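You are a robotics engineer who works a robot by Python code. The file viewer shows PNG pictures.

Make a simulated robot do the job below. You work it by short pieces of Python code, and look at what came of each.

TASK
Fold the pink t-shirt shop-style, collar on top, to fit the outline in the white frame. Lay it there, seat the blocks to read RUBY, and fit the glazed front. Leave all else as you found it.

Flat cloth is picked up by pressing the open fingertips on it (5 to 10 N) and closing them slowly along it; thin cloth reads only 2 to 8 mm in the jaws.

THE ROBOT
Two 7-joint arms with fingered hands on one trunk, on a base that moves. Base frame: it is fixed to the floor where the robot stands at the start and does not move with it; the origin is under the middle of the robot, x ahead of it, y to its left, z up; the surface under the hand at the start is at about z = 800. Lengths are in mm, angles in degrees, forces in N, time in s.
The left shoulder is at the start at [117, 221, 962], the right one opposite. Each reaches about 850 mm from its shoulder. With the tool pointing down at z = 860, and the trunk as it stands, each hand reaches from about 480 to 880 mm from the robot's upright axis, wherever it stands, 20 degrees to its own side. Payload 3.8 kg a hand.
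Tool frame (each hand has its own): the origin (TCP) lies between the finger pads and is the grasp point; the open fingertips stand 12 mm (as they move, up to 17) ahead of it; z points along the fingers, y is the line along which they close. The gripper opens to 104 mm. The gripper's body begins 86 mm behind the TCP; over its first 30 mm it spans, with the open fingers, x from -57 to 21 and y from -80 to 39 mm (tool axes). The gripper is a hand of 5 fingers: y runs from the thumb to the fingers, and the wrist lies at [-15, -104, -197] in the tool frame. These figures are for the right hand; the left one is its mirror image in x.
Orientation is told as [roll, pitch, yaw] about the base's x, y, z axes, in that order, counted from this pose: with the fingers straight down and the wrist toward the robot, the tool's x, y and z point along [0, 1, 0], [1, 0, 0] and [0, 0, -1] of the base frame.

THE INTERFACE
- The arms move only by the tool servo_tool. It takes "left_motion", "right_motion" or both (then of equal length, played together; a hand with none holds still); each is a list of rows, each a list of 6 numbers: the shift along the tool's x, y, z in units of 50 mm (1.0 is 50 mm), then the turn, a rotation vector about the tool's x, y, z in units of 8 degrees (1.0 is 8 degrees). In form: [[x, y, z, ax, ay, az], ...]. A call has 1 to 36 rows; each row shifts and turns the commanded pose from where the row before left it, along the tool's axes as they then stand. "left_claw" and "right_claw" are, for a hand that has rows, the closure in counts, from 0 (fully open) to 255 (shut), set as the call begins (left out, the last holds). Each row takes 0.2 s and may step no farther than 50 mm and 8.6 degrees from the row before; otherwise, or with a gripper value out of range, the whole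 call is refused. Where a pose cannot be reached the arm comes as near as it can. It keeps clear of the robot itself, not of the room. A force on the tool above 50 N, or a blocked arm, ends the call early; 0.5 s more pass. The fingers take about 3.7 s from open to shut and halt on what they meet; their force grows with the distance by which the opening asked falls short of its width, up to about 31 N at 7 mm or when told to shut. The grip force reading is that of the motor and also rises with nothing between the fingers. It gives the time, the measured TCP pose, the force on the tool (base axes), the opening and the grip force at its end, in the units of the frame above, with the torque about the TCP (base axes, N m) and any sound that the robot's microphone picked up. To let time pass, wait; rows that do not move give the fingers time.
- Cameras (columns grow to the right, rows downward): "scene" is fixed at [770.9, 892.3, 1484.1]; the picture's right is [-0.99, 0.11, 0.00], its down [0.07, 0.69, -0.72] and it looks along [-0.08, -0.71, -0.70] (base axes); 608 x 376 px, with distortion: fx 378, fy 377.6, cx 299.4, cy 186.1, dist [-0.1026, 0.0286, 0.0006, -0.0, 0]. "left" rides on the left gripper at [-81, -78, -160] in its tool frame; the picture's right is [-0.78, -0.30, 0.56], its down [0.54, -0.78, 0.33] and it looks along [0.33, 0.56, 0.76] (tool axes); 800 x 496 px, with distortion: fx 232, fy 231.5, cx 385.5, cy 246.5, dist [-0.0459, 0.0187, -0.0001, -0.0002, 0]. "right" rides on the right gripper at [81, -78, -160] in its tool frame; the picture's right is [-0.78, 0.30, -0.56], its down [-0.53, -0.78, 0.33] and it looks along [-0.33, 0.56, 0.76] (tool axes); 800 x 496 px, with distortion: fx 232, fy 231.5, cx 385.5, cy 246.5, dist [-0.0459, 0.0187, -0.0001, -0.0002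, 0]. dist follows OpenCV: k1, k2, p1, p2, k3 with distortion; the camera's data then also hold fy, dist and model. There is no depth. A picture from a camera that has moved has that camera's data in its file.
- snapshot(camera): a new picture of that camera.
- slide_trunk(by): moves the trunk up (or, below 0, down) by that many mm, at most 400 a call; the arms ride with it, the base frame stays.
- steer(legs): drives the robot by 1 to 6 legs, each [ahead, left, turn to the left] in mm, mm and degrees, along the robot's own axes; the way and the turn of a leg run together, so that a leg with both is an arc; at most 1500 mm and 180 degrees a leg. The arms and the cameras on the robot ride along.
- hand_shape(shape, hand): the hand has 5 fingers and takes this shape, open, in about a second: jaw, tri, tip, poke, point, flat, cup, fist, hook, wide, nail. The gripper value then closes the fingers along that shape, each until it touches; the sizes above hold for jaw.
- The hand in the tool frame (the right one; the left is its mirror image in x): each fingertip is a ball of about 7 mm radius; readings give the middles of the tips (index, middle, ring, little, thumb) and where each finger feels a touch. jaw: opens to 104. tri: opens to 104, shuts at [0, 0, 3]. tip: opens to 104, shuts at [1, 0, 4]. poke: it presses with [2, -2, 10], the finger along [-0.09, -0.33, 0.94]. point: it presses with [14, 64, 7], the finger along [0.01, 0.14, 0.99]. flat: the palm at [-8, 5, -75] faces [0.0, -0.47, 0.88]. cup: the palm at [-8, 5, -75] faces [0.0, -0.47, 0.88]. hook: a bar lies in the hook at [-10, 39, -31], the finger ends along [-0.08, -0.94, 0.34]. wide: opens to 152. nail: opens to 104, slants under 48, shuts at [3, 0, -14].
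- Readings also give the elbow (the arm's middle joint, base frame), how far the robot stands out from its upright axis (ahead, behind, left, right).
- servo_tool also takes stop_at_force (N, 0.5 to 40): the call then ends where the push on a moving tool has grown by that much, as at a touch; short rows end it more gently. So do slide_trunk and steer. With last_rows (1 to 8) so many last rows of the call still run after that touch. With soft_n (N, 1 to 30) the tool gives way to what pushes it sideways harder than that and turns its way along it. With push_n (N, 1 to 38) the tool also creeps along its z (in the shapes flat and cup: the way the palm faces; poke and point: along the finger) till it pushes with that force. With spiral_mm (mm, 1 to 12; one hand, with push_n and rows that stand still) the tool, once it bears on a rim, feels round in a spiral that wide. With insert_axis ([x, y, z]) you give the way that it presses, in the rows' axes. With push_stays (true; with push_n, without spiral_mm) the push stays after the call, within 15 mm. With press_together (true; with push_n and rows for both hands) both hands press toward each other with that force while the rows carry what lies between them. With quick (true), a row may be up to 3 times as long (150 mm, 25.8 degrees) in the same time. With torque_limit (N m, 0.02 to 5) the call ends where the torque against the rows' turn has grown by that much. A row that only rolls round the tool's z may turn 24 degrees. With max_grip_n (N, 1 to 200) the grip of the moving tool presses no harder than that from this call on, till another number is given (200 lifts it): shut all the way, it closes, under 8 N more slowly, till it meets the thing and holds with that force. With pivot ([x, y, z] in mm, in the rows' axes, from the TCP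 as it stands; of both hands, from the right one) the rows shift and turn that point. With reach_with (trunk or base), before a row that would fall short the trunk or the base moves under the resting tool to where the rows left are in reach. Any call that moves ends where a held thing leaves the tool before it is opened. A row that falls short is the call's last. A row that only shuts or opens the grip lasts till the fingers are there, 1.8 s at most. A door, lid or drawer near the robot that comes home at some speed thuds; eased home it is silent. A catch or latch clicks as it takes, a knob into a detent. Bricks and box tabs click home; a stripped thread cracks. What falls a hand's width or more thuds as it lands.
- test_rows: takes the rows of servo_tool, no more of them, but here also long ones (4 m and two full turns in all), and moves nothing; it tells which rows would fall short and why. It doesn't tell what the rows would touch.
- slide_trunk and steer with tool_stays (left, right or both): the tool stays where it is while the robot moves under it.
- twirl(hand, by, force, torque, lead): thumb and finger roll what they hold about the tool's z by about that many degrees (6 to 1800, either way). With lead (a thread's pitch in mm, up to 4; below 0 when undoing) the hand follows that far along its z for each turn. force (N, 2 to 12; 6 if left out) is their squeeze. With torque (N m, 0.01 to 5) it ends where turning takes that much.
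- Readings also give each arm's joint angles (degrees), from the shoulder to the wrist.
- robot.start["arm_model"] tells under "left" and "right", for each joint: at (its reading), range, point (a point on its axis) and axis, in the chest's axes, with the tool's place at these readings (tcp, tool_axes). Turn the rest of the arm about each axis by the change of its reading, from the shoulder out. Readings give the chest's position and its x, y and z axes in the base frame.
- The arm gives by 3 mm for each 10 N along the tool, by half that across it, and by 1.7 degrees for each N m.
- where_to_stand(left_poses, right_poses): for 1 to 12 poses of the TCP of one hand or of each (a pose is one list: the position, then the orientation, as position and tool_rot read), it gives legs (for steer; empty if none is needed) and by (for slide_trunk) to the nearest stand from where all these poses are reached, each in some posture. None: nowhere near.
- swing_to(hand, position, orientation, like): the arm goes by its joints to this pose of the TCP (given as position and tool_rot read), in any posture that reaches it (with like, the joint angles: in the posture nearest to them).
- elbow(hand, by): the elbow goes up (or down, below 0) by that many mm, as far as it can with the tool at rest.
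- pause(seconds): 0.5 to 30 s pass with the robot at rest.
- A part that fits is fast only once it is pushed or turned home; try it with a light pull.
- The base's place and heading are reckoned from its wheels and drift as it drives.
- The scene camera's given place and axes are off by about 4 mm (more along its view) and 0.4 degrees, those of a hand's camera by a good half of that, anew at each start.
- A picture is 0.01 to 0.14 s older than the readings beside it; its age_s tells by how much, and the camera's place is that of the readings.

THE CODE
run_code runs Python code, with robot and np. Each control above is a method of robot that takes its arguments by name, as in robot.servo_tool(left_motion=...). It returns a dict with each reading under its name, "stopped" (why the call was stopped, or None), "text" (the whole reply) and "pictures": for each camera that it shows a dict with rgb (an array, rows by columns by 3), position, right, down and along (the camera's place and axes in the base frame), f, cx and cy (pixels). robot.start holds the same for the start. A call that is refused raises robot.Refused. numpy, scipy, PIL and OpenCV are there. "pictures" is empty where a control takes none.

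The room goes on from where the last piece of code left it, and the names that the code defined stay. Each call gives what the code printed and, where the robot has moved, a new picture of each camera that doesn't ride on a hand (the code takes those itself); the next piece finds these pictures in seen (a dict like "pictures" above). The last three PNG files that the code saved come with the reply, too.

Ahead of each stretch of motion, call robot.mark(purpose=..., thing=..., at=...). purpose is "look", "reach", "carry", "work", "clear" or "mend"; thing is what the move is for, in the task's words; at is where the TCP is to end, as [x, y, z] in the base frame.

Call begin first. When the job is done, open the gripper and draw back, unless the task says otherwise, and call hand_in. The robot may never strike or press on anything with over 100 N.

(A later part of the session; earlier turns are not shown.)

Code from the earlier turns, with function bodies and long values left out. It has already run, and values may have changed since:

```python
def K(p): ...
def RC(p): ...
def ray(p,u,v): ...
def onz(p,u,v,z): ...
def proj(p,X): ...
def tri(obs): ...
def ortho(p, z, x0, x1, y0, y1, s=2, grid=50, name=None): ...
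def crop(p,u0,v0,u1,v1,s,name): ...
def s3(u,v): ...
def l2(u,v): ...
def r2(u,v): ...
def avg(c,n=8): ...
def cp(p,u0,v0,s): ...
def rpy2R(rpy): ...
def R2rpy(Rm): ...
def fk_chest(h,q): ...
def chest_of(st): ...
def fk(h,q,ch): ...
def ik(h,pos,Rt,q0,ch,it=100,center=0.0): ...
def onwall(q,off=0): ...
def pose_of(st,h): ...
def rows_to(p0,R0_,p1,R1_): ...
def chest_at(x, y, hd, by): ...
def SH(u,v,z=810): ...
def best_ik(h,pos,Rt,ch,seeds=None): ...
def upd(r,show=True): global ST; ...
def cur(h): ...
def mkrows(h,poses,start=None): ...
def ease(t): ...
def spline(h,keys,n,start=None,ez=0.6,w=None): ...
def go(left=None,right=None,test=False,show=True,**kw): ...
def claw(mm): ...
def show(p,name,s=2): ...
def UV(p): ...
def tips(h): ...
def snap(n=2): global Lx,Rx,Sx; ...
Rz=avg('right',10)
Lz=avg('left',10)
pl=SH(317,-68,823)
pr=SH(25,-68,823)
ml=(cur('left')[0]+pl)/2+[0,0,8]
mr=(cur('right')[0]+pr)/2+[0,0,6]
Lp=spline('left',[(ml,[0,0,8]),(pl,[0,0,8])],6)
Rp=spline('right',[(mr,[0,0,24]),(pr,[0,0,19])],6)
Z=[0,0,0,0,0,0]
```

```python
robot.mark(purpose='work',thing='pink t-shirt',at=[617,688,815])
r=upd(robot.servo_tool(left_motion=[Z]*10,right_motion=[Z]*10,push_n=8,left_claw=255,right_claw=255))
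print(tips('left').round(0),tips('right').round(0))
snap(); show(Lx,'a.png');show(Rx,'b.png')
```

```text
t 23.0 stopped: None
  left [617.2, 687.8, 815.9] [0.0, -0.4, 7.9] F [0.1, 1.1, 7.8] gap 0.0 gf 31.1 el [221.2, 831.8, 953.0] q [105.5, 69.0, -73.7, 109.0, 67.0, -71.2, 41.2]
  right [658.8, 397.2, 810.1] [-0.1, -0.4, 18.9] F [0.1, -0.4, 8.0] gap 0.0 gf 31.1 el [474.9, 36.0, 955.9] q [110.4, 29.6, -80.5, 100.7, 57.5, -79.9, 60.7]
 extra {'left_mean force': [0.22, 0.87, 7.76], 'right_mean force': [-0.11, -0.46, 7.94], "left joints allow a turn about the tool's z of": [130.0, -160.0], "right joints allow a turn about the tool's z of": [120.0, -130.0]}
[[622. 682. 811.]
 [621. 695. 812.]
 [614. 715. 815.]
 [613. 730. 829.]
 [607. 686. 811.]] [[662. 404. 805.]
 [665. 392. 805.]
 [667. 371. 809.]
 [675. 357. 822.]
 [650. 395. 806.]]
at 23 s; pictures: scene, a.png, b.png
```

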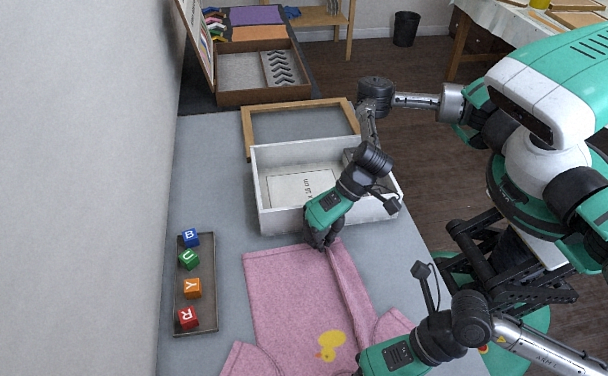

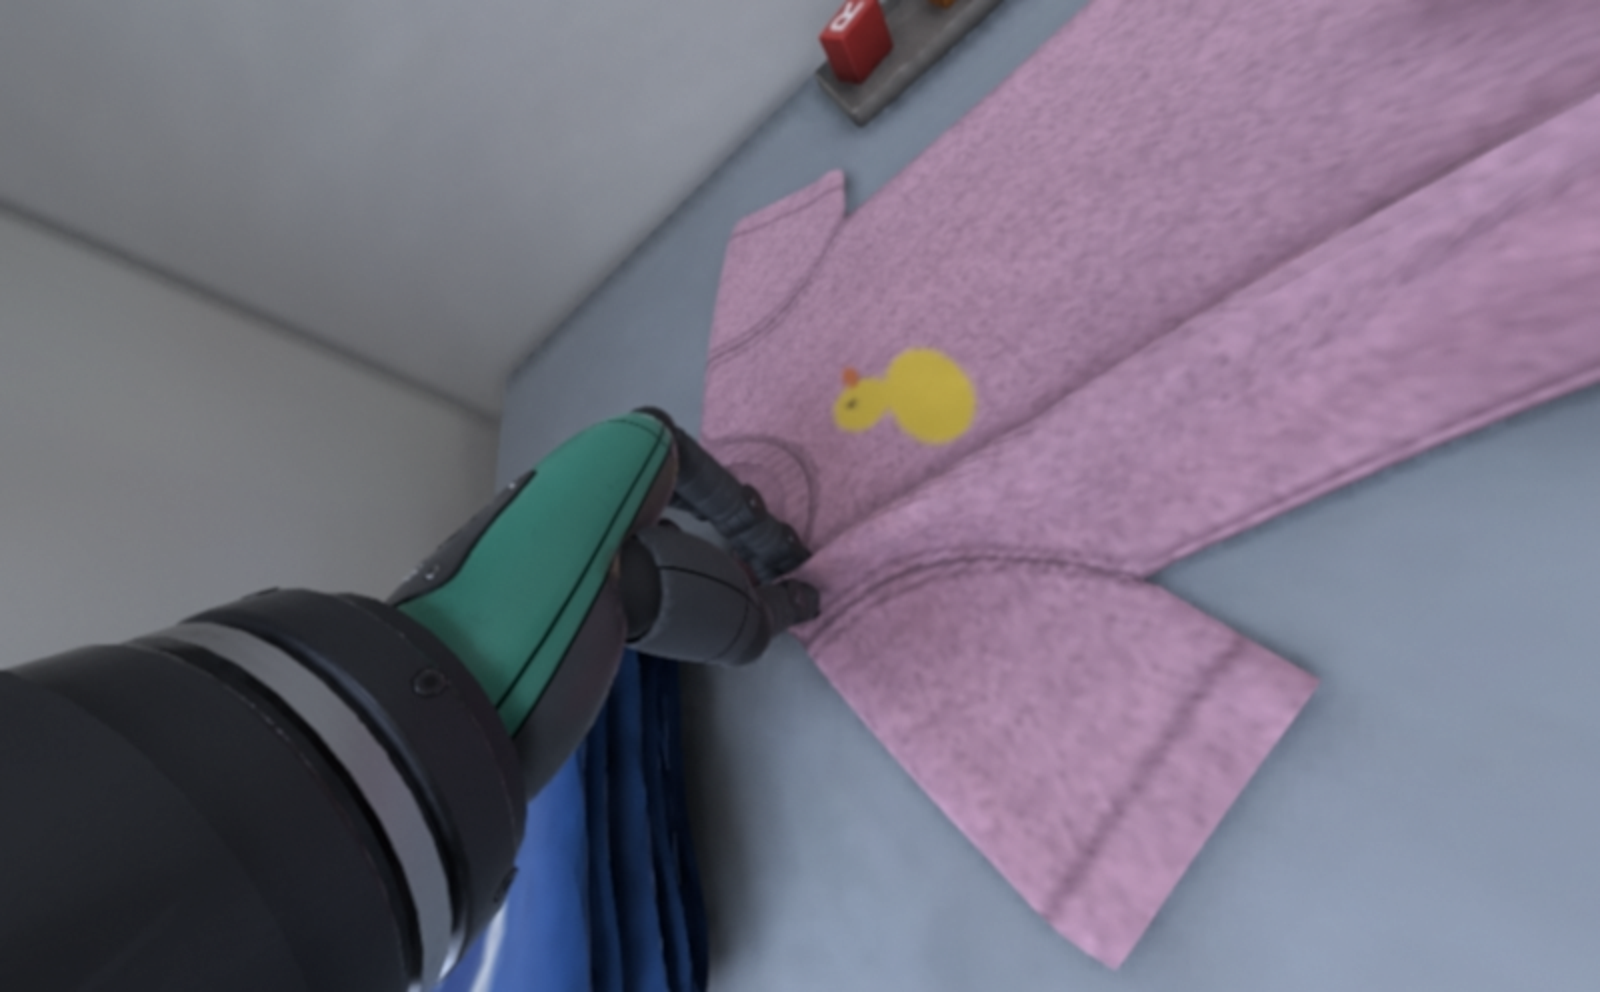

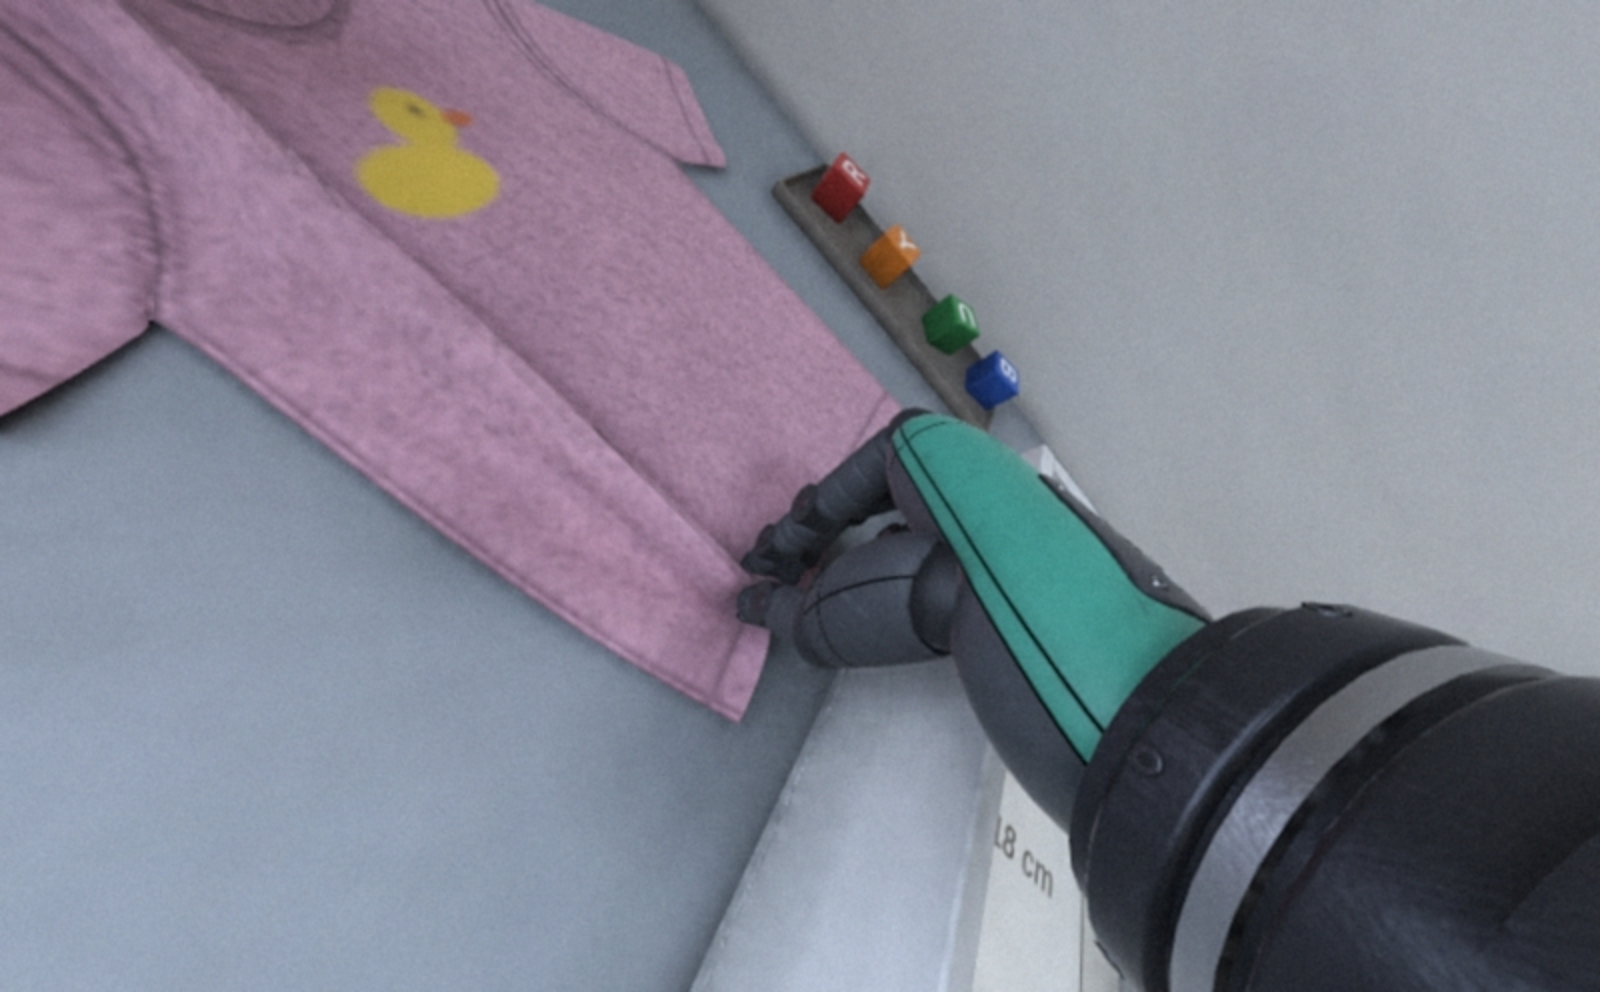

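```python
pl=cur('left')[0]+[-3,0,70]; pr=cur('right')[0]+[-8,2,70]
Lp=spline('left',[(pl,[0,-8,7])],6); Rp=spline('right',[(pr,[0,-8,18])],6)
robot.mark(purpose='work',thing='pink t-shirt',at=pl.round().tolist())
r=go(Lp,Rp)
snap(); show(Lx,'a.png');show(Rx,'b.png'); crop(Sx,200,150,470,376,5,'c.png')
```

```text
t 24.7 stopped: None
  left [614.1, 687.4, 880.9] [0.2, -7.4, 7.4] F [0.1, -0.1, -0.3] gap 0.0 gf 30.2 el [208.0, 835.2, 964.9] q [108.8, 71.3, -68.7, 112.9, 67.0, -73.0, 41.4]
  right [651.6, 399.7, 875.4] [0.0, -7.4, 18.1] F [-0.4, 0.3, -0.1] gap 0.0 gf 31.0 el [472.1, 31.0, 981.9] q [115.2, 30.7, -77.4, 105.6, 56.2, -83.3, 63.9]
 extra {"left joints allow a turn about the tool's z of": [180.0, -160.0], "right joints allow a turn about the tool's z of": [130.0, -150.0]}
at 25 s; pictures: scene, a.png, b.png, c.png
```

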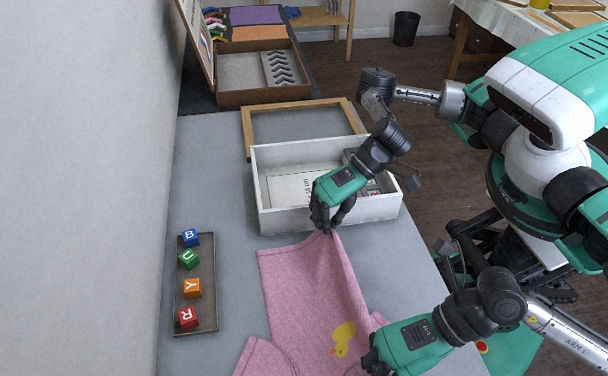

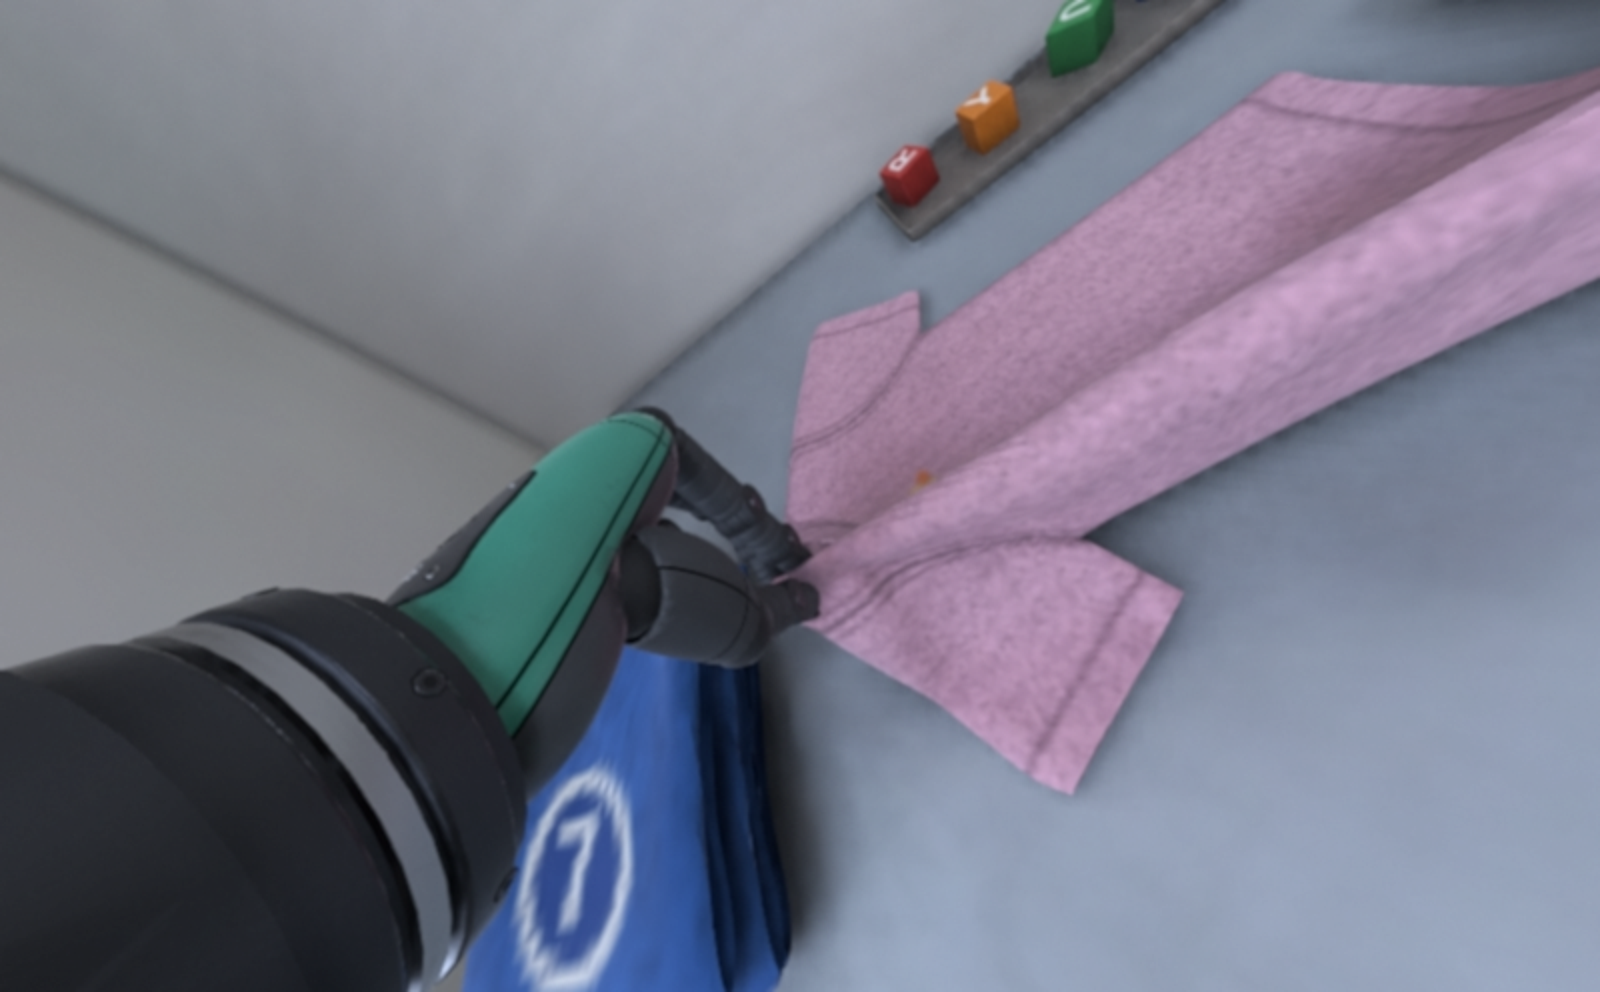

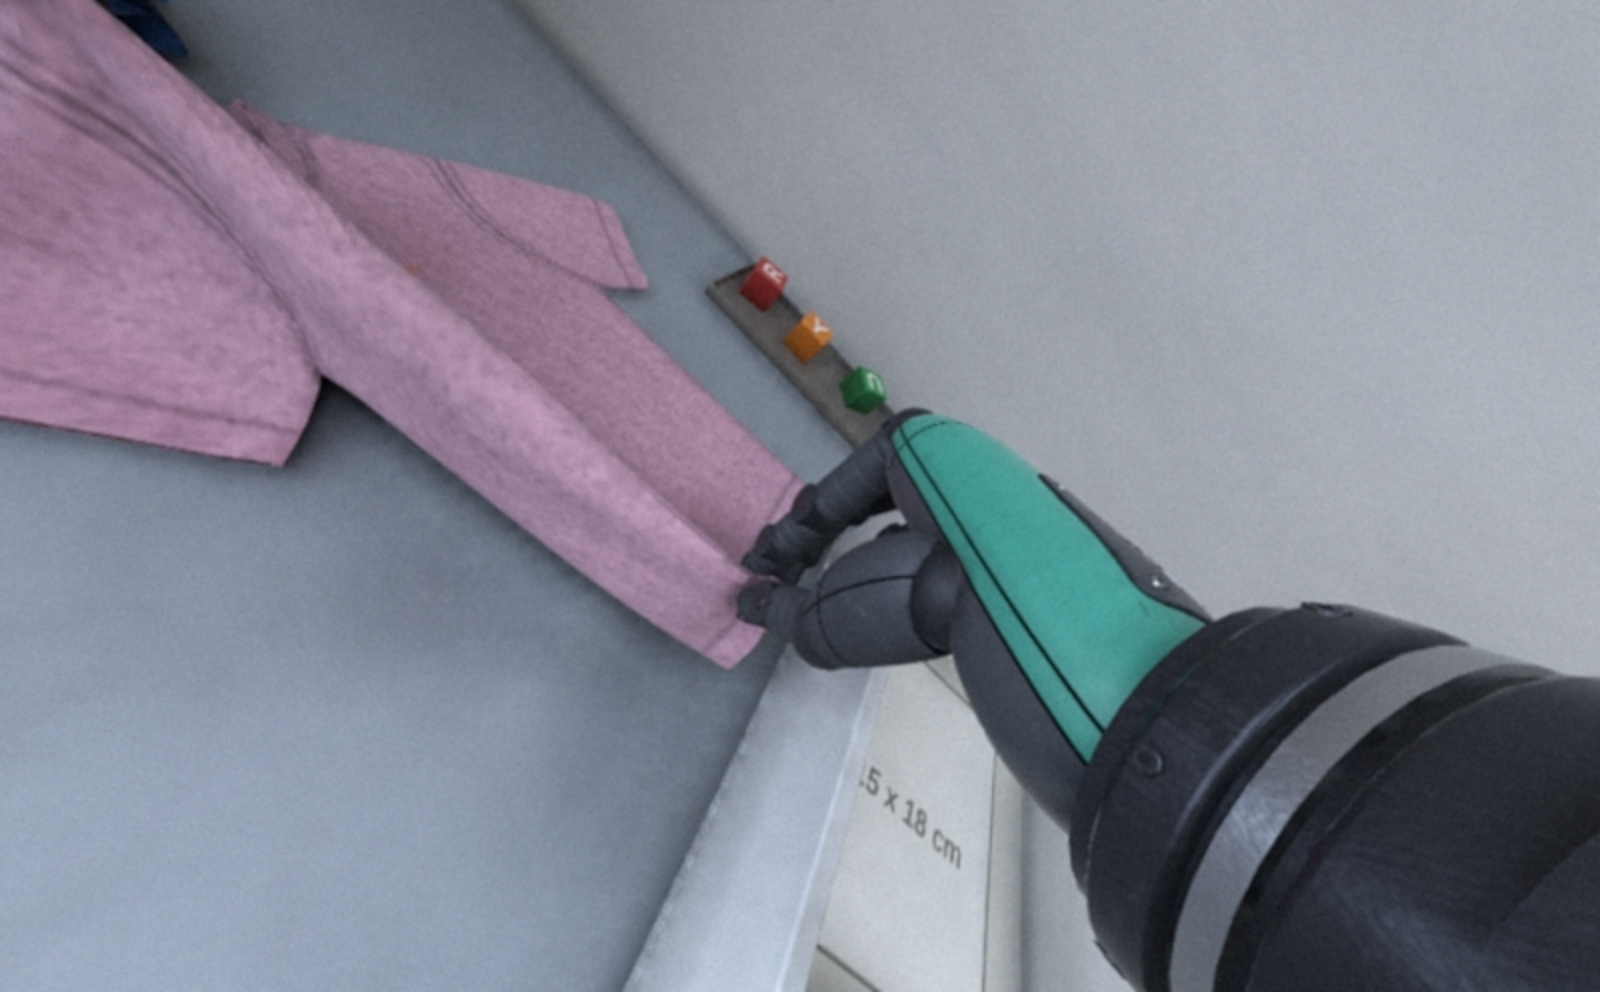

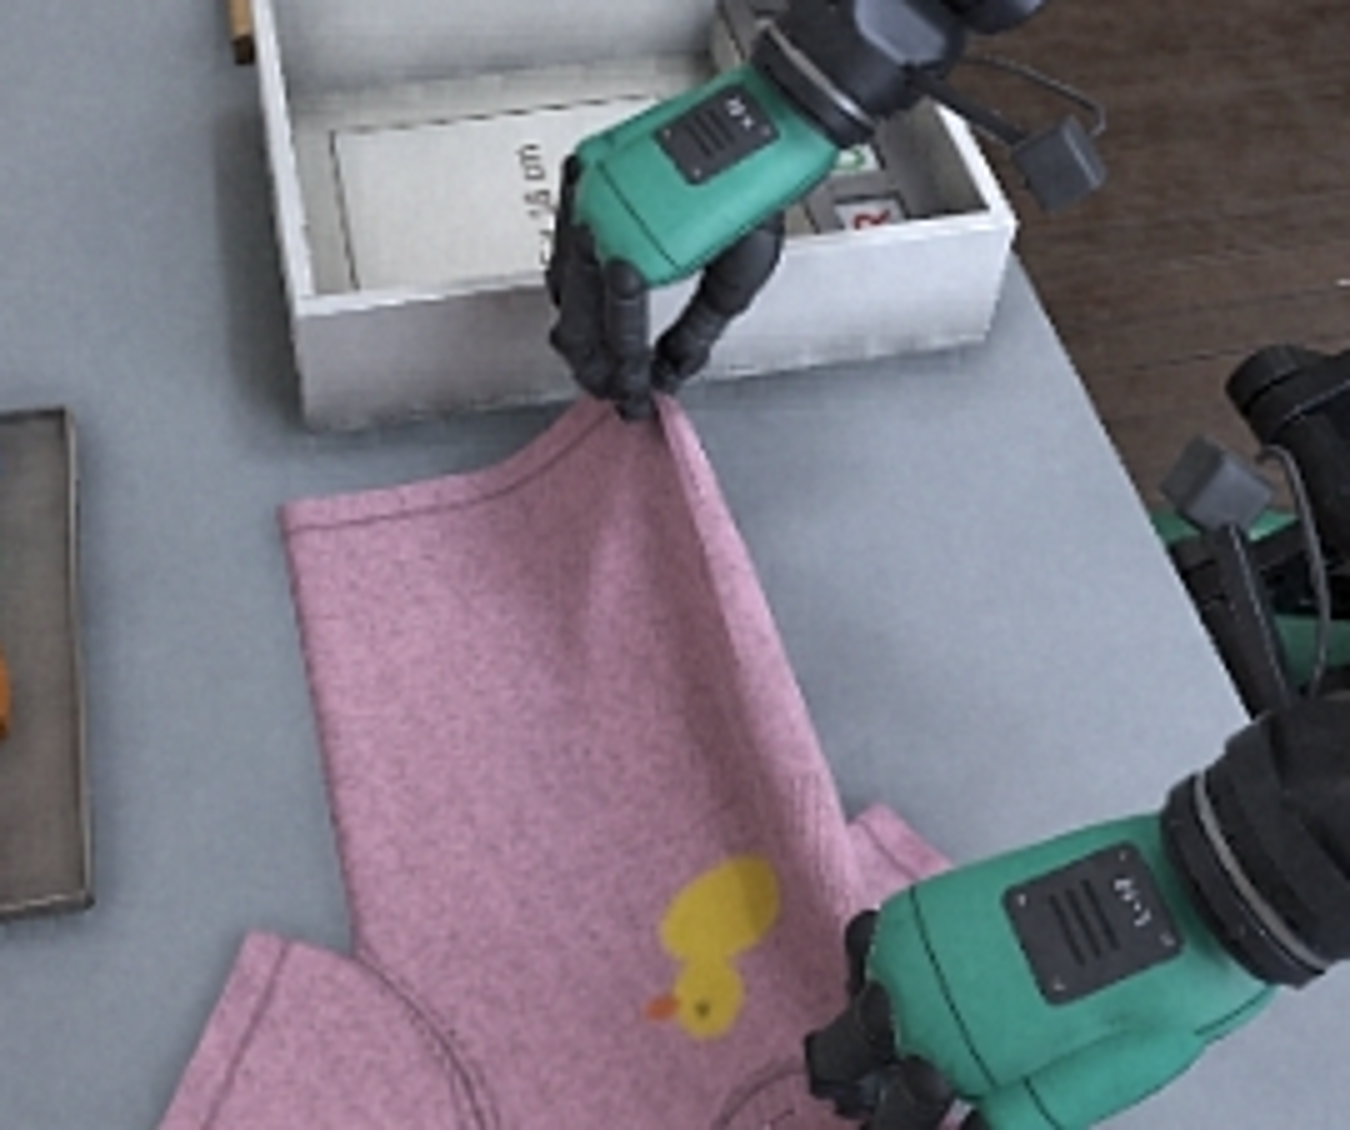

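```python
pl=np.array([570,693,1108.]); pr=np.array([580,399,1102.])
ml=np.array([600,689,1010.]); mr=np.array([622,397,1004.])
Lp=spline('left',[(ml,[0,-18,4]),(pl,[0,-24,2])],14); Rp=spline('right',[(mr,[0,-18,15]),(pr,[0,-24,13])],14)
print([round(np.linalg.norm(a[0]-b[0])) for a,b in zip(Lp,Rp)], np.linalg.norm(cur('left')[0]-cur('right')[0]))
t=go(Lp,Rp,test=True)
if 'every row' in t['text']:
    robot.mark(purpose='work',thing='pink t-shirt',at=pl.round().tolist())
    r=go(Lp,Rp)
    snap(); show(Lx,'a.png');show(Rx,'b.png'); crop(Sx,230,80,500,376,4,'c.png')
```

```text
[290, 291, 291, 292, 292, 292, 293, 293, 293, 293, 294, 294, 294, 294] 290.1857853169241
every row is in reach
left fingertips at the last pose, as now bent (base frame): [[575.0, 688.0, 1104.0], [575.0, 701.0, 1106.0], [569.0, 721.0, 1106.0], [565.0, 737.0, 1119.0], [561.0, 693.0, 1099.0]]
right fingertips at the last pose, as now bent (base frame): [[584.0, 406.0, 1099.0], [587.0, 394.0, 1099.0], [585.0, 373.0, 1100.0], [586.0, 356.0, 1114.0], [572.0, 399.0, 1094.0]]
left_motion max step 21.3 1.8
right_motion max step 21.9 1.8
t 28.1 stopped: None
  left [569.6, 694.0, 1106.7] [-0.3, -24.0, 1.7] F [0.3, -0.7, -0.7] gap 0.0 gf 31.1 el [204.2, 833.0, 1008.0] q [126.7, 69.8, -54.4, 107.2, 78.5, -82.6, 29.6]
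  right [579.2, 399.7, 1101.7] [0.0, -24.1, 13.0] F [-0.7, 0.5, 0.3] gap 0.0 gf 31.2 el [450.1, 54.9, 1087.0] q [136.9, 24.5, -65.0, 105.9, 61.0, -101.2, 67.9]
 extra {"left joints allow a turn about the tool's z of": [110.0, -90.0], "right joints allow a turn about the tool's z of": [80.0, -150.0]}
at 29 s; pictures: scene, a.png, b.png, c.png
```

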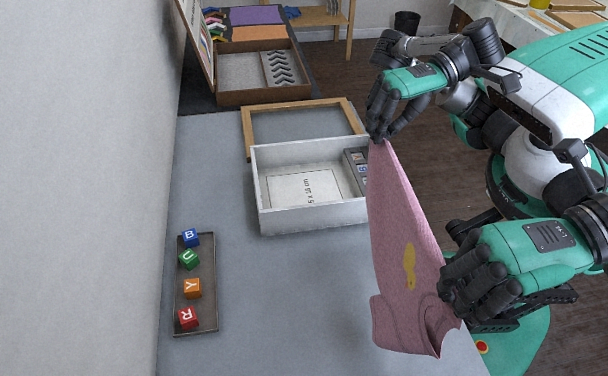

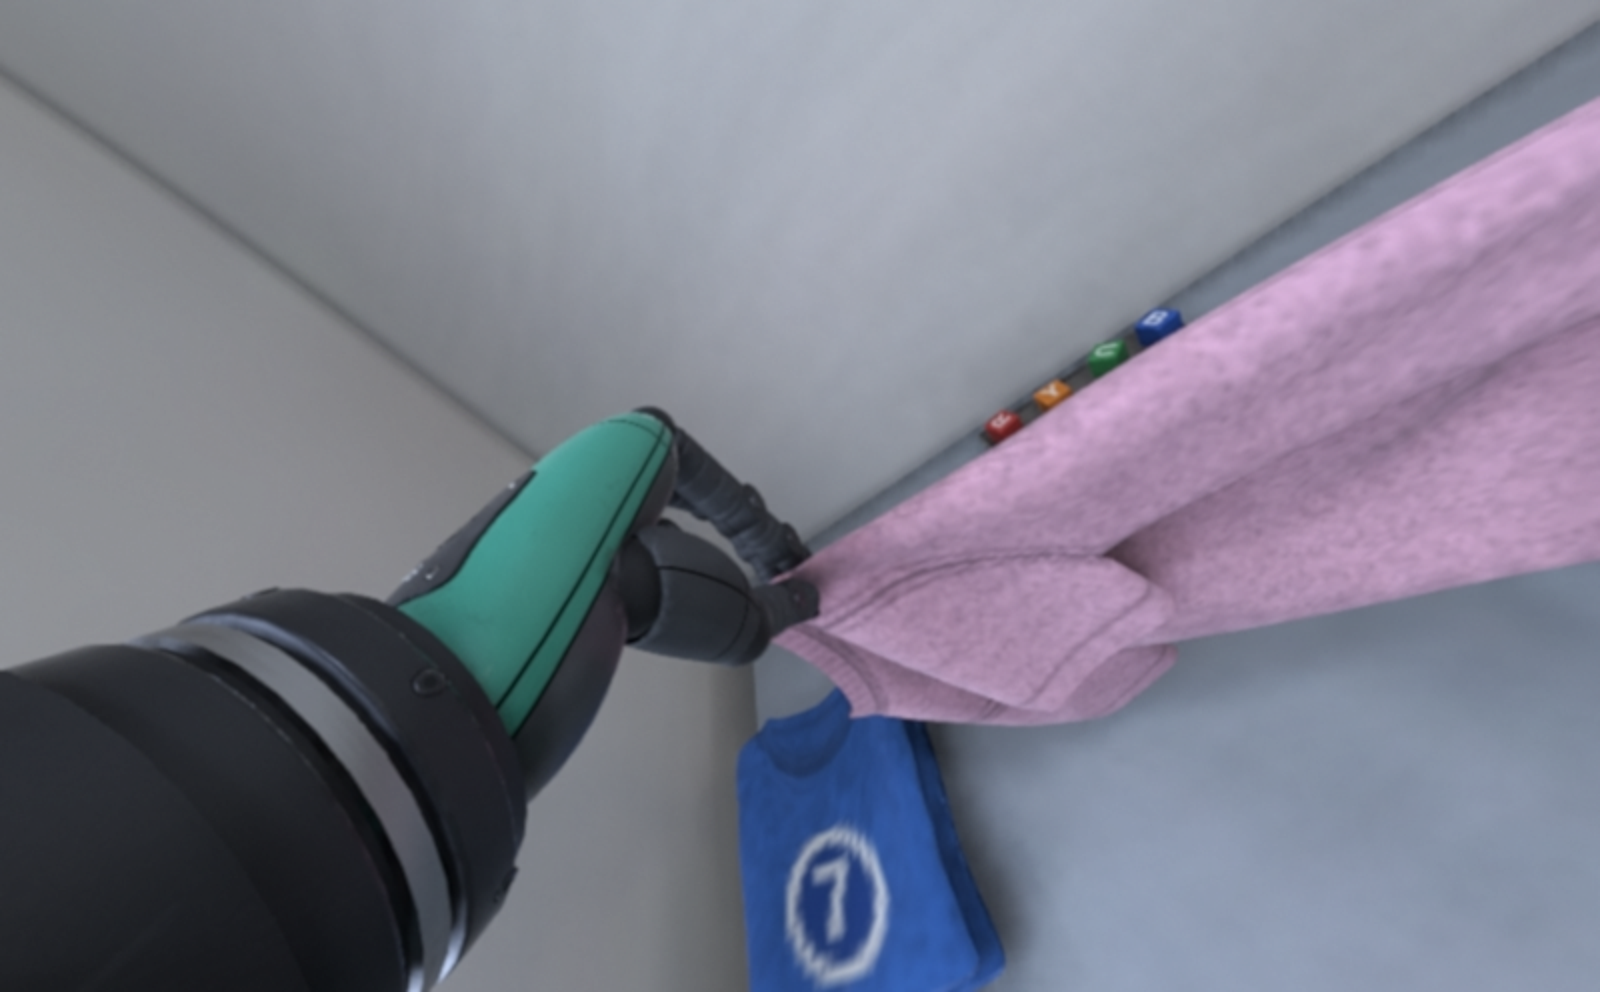

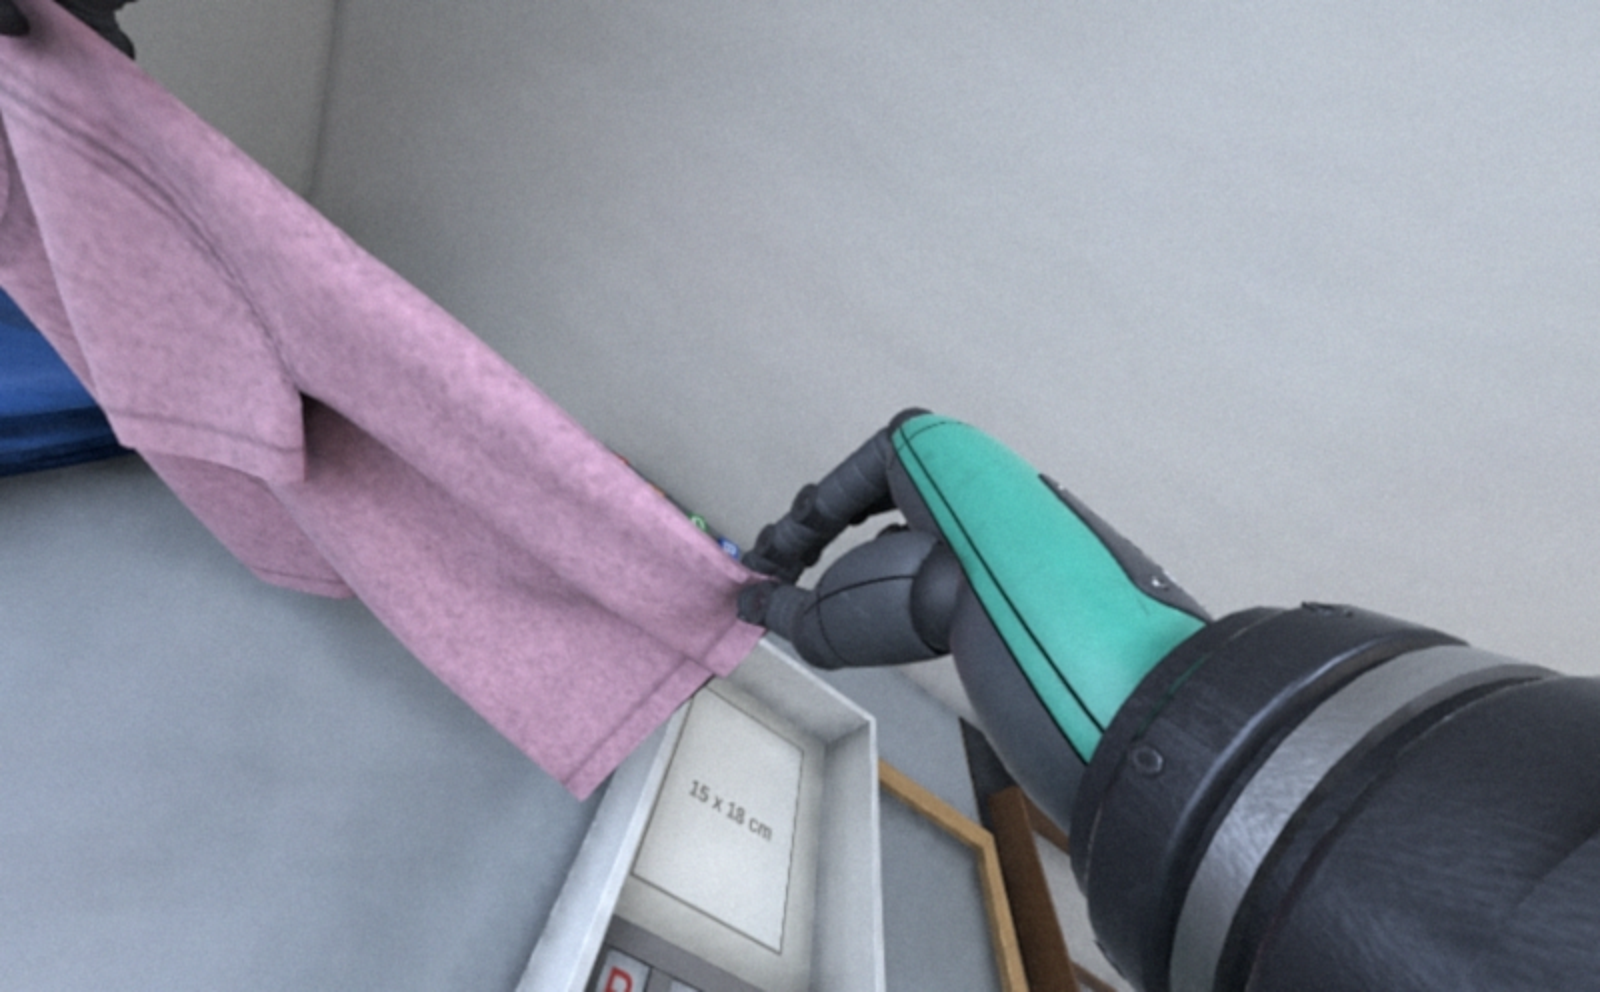

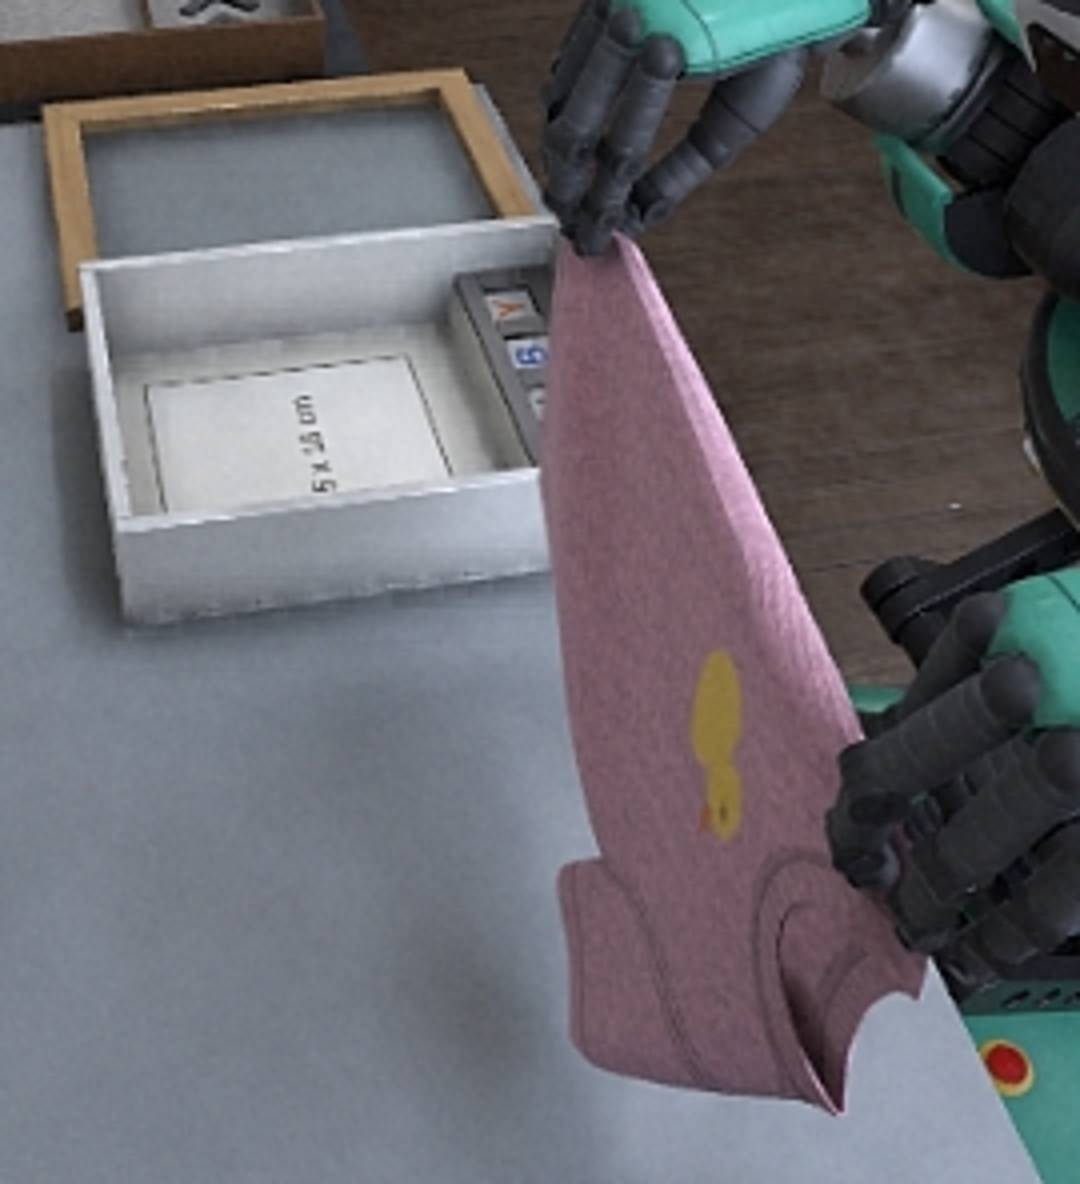

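```python
a=cp(Sx,230,80,4); l=cp(Lx,0,0,2); rr=cp(Rx,0,0,2)
print('far sleeve underarm corner',tri([a(560,868),l(1177,649),rr(352,598)]))
print('far sleeve top corner',tri([a(575,1040),l(1125,702),rr(265,582)]))
print('far hem corner',tri([a(541,480),rr(582,799)]))
print('near hem corner',onz(*rr(722,679),1050))
print('near sleeve top corner',tri([l(1045,712),rr(120,443)]))
print('near sleeve underarm corner',tri([l(1176,606),rr(304,482)]))
print('near armpit',tri([l(1106,554),rr(302,391)]))
print('far neck point',tri([a(842,1112),l(852,717)]))
print('far armpit',tri([a(603,857),l(1165,641)]))
crop(Lx,370,250,640,400,6,'a.png'); crop(Rx,0,130,330,410,5,'b.png')
```

```text
far sleeve underarm corner (array([602.1, 562.8, 863.8]), [5.1, 1.1, 6.1])
far sleeve top corner (array([602.1, 615.8, 814.5]), [4.9, 10.7, 9.4])
far hem corner (array([568.1, 367.4, 906.4]), [10.5, 10.5])
near hem corner [ 570.46171973  379.48351327 1050.        ]
near sleeve top corner (array([548.9, 640.8, 964.5]), [1.2, 1.2])
near sleeve underarm corner (array([ 553.9,  571.3, 1004.8]), [0.8, 0.8])
near armpit (array([ 559.9,  584.5, 1044.4]), [0.5, 0.5])
far neck point (array([568.9, 729.6, 995.6]), [1.7, 1.7])
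far armpit (array([594.5, 570.6, 894.4]), [1.9, 1.9])
at 29 s; pictures: a.png, b.png
```

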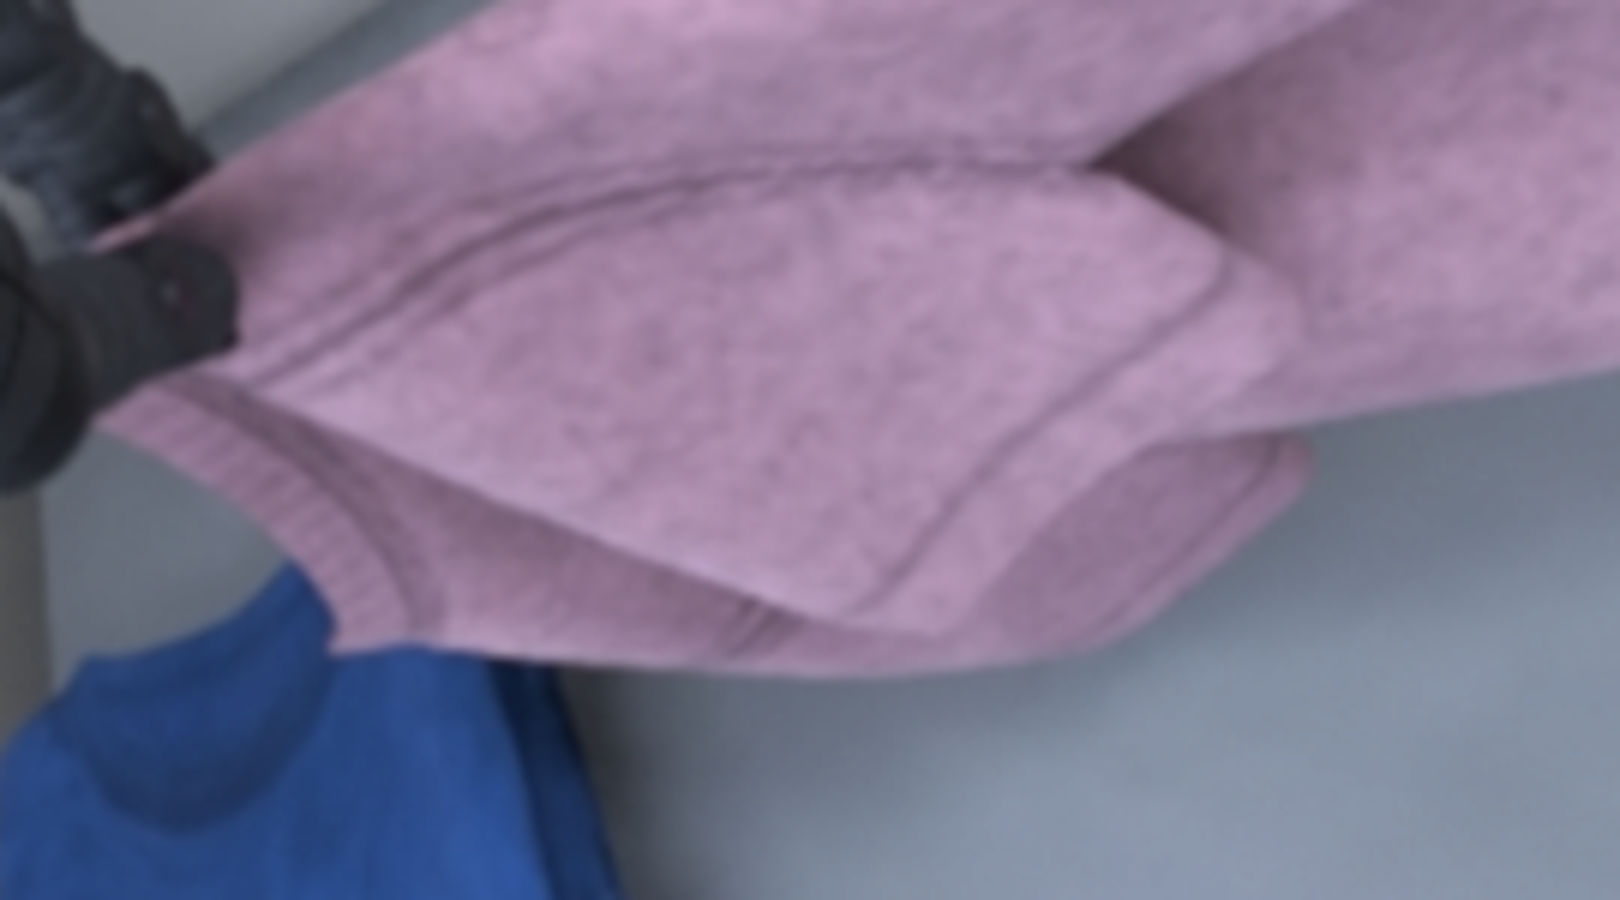

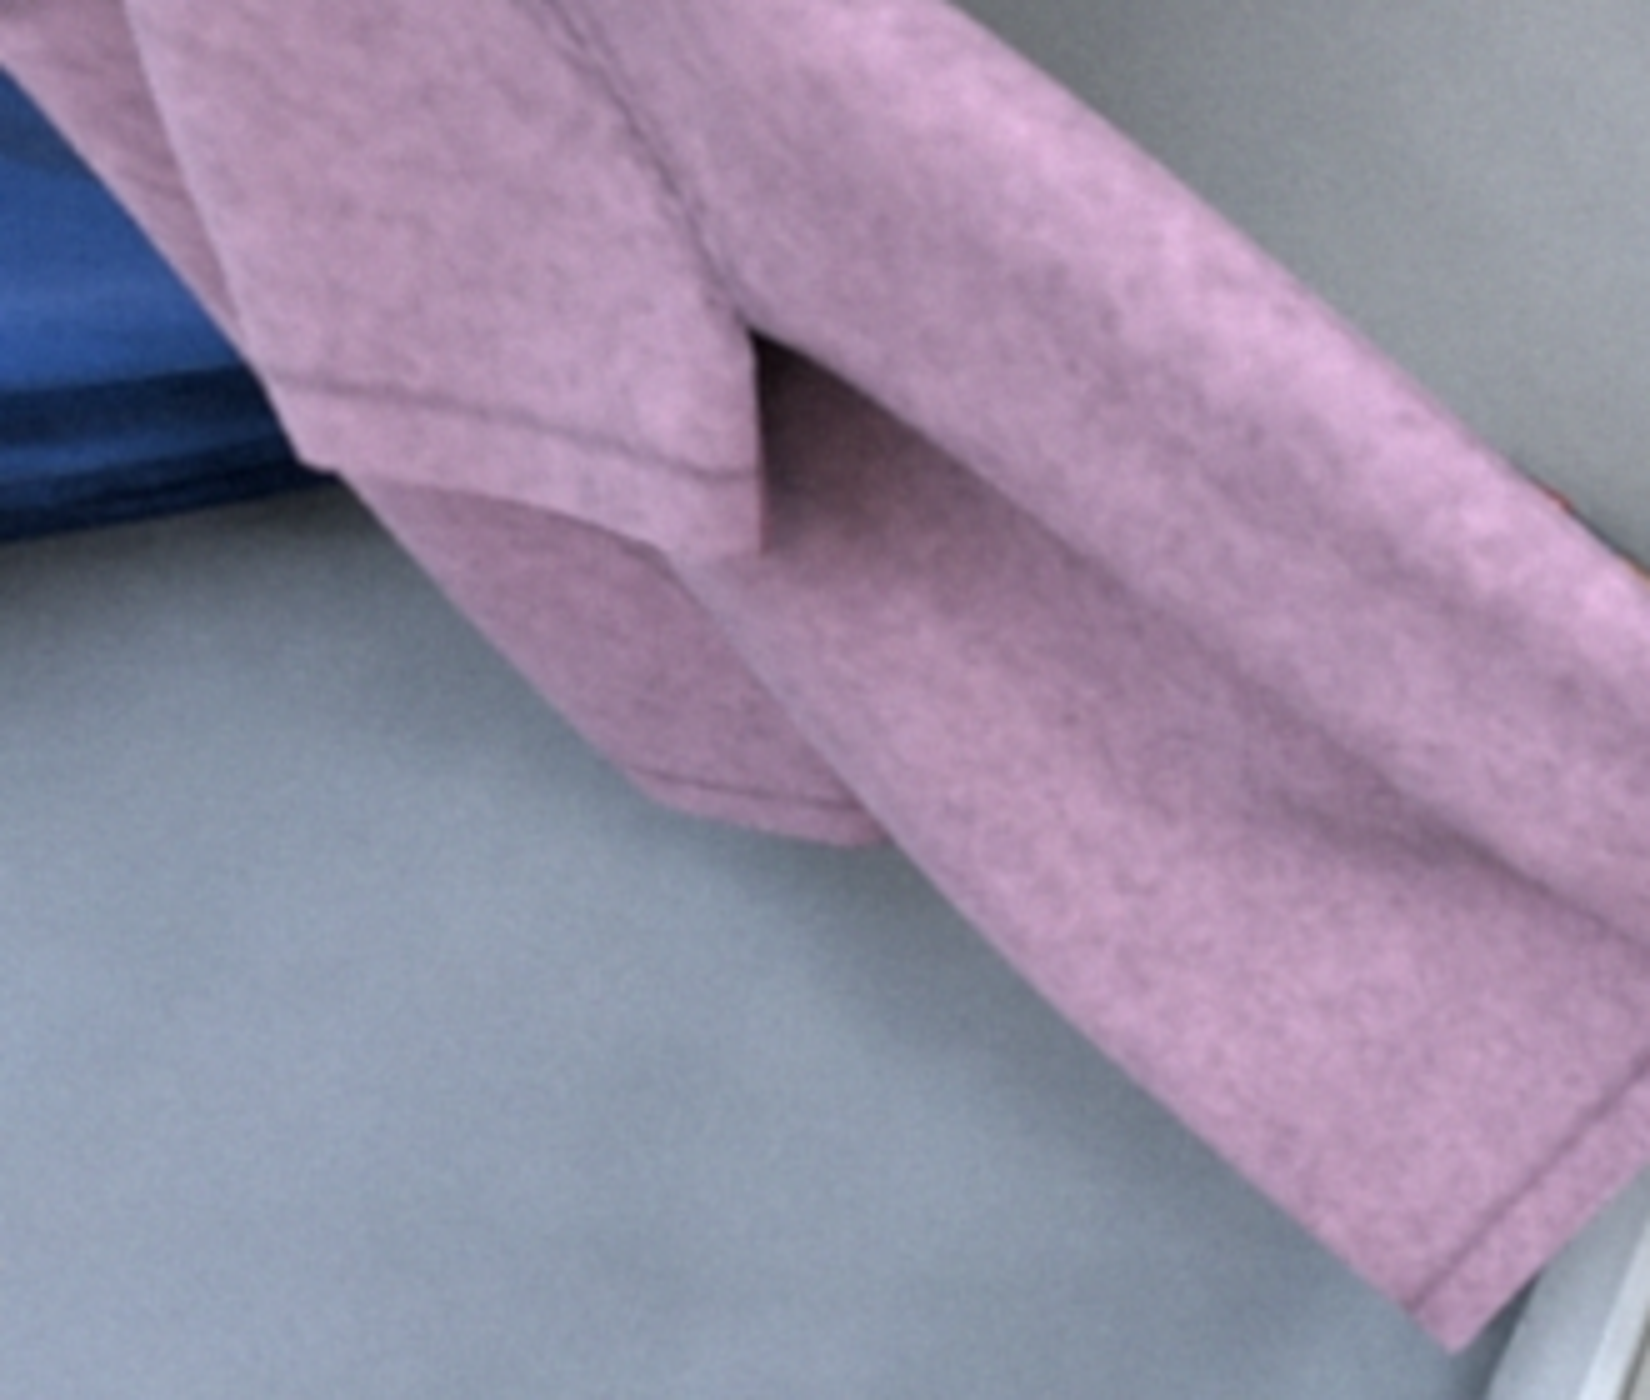

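```python
l0,r0=cur('left')[0],cur('right')[0]
dv=np.array([np.cos(np.radians(2)),np.sin(np.radians(2)),0])
K1=[(45,-23),(112,-63),(198,-130)]
Lp=spline('left',[(l0+dv*d+[0,0,z],[0,-24,2]) for d,z in K1],15,ez=0.5); Rp=spline('right',[(r0+dv*d+[0,0,z],[0,-24,13]) for d,z in K1],15,ez=0.5)
t=go(Lp,Rp,test=True)
if 'every row' in t['text']:
    robot.mark(purpose='work',thing='pink t-shirt',at=Lp[-1][0].round().tolist())
    r=go(Lp,Rp)
    snap(); show(Lx,'a.png');show(Rx,'b.png'); crop(Sx,200,120,470,376,4,'c.png')
```

```text
every row is in reach
left fingertips at the last pose, as now bent (base frame): [[775.0, 697.0, 975.0], [774.0, 709.0, 976.0], [767.0, 729.0, 977.0], [763.0, 745.0, 990.0], [760.0, 701.0, 970.0]]
right fingertips at the last pose, as now bent (base frame): [[782.0, 413.0, 970.0], [785.0, 401.0, 970.0], [783.0, 379.0, 971.0], [784.0, 363.0, 984.0], [771.0, 405.0, 965.0]]
left_motion max step 19.7 0.1
right_motion max step 19.7 0.0
t 32.2 stopped: None
  left [767.6, 702.2, 977.8] [0.2, -24.4, 2.1] F [-0.1, -0.5, -0.4] gap 0.0 gf 31.0 el [300.8, 790.0, 980.2] q [114.6, 50.9, -67.0, 80.6, 62.8, -57.8, 25.1]
  right [777.3, 405.7, 971.6] [0.1, -24.1, 13.0] F [-0.7, 0.6, 0.4] gap 0.0 gf 31.4 el [477.9, 66.1, 1008.9] q [121.0, 23.5, -76.9, 83.9, 45.6, -72.1, 57.9]
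 extra {"left joints allow a turn about the tool's z of": [70.0, -110.0], "right joints allow a turn about the tool's z of": [80.0, -100.0]}
at 33 s; pictures: scene, a.png, b.png, c.png
```

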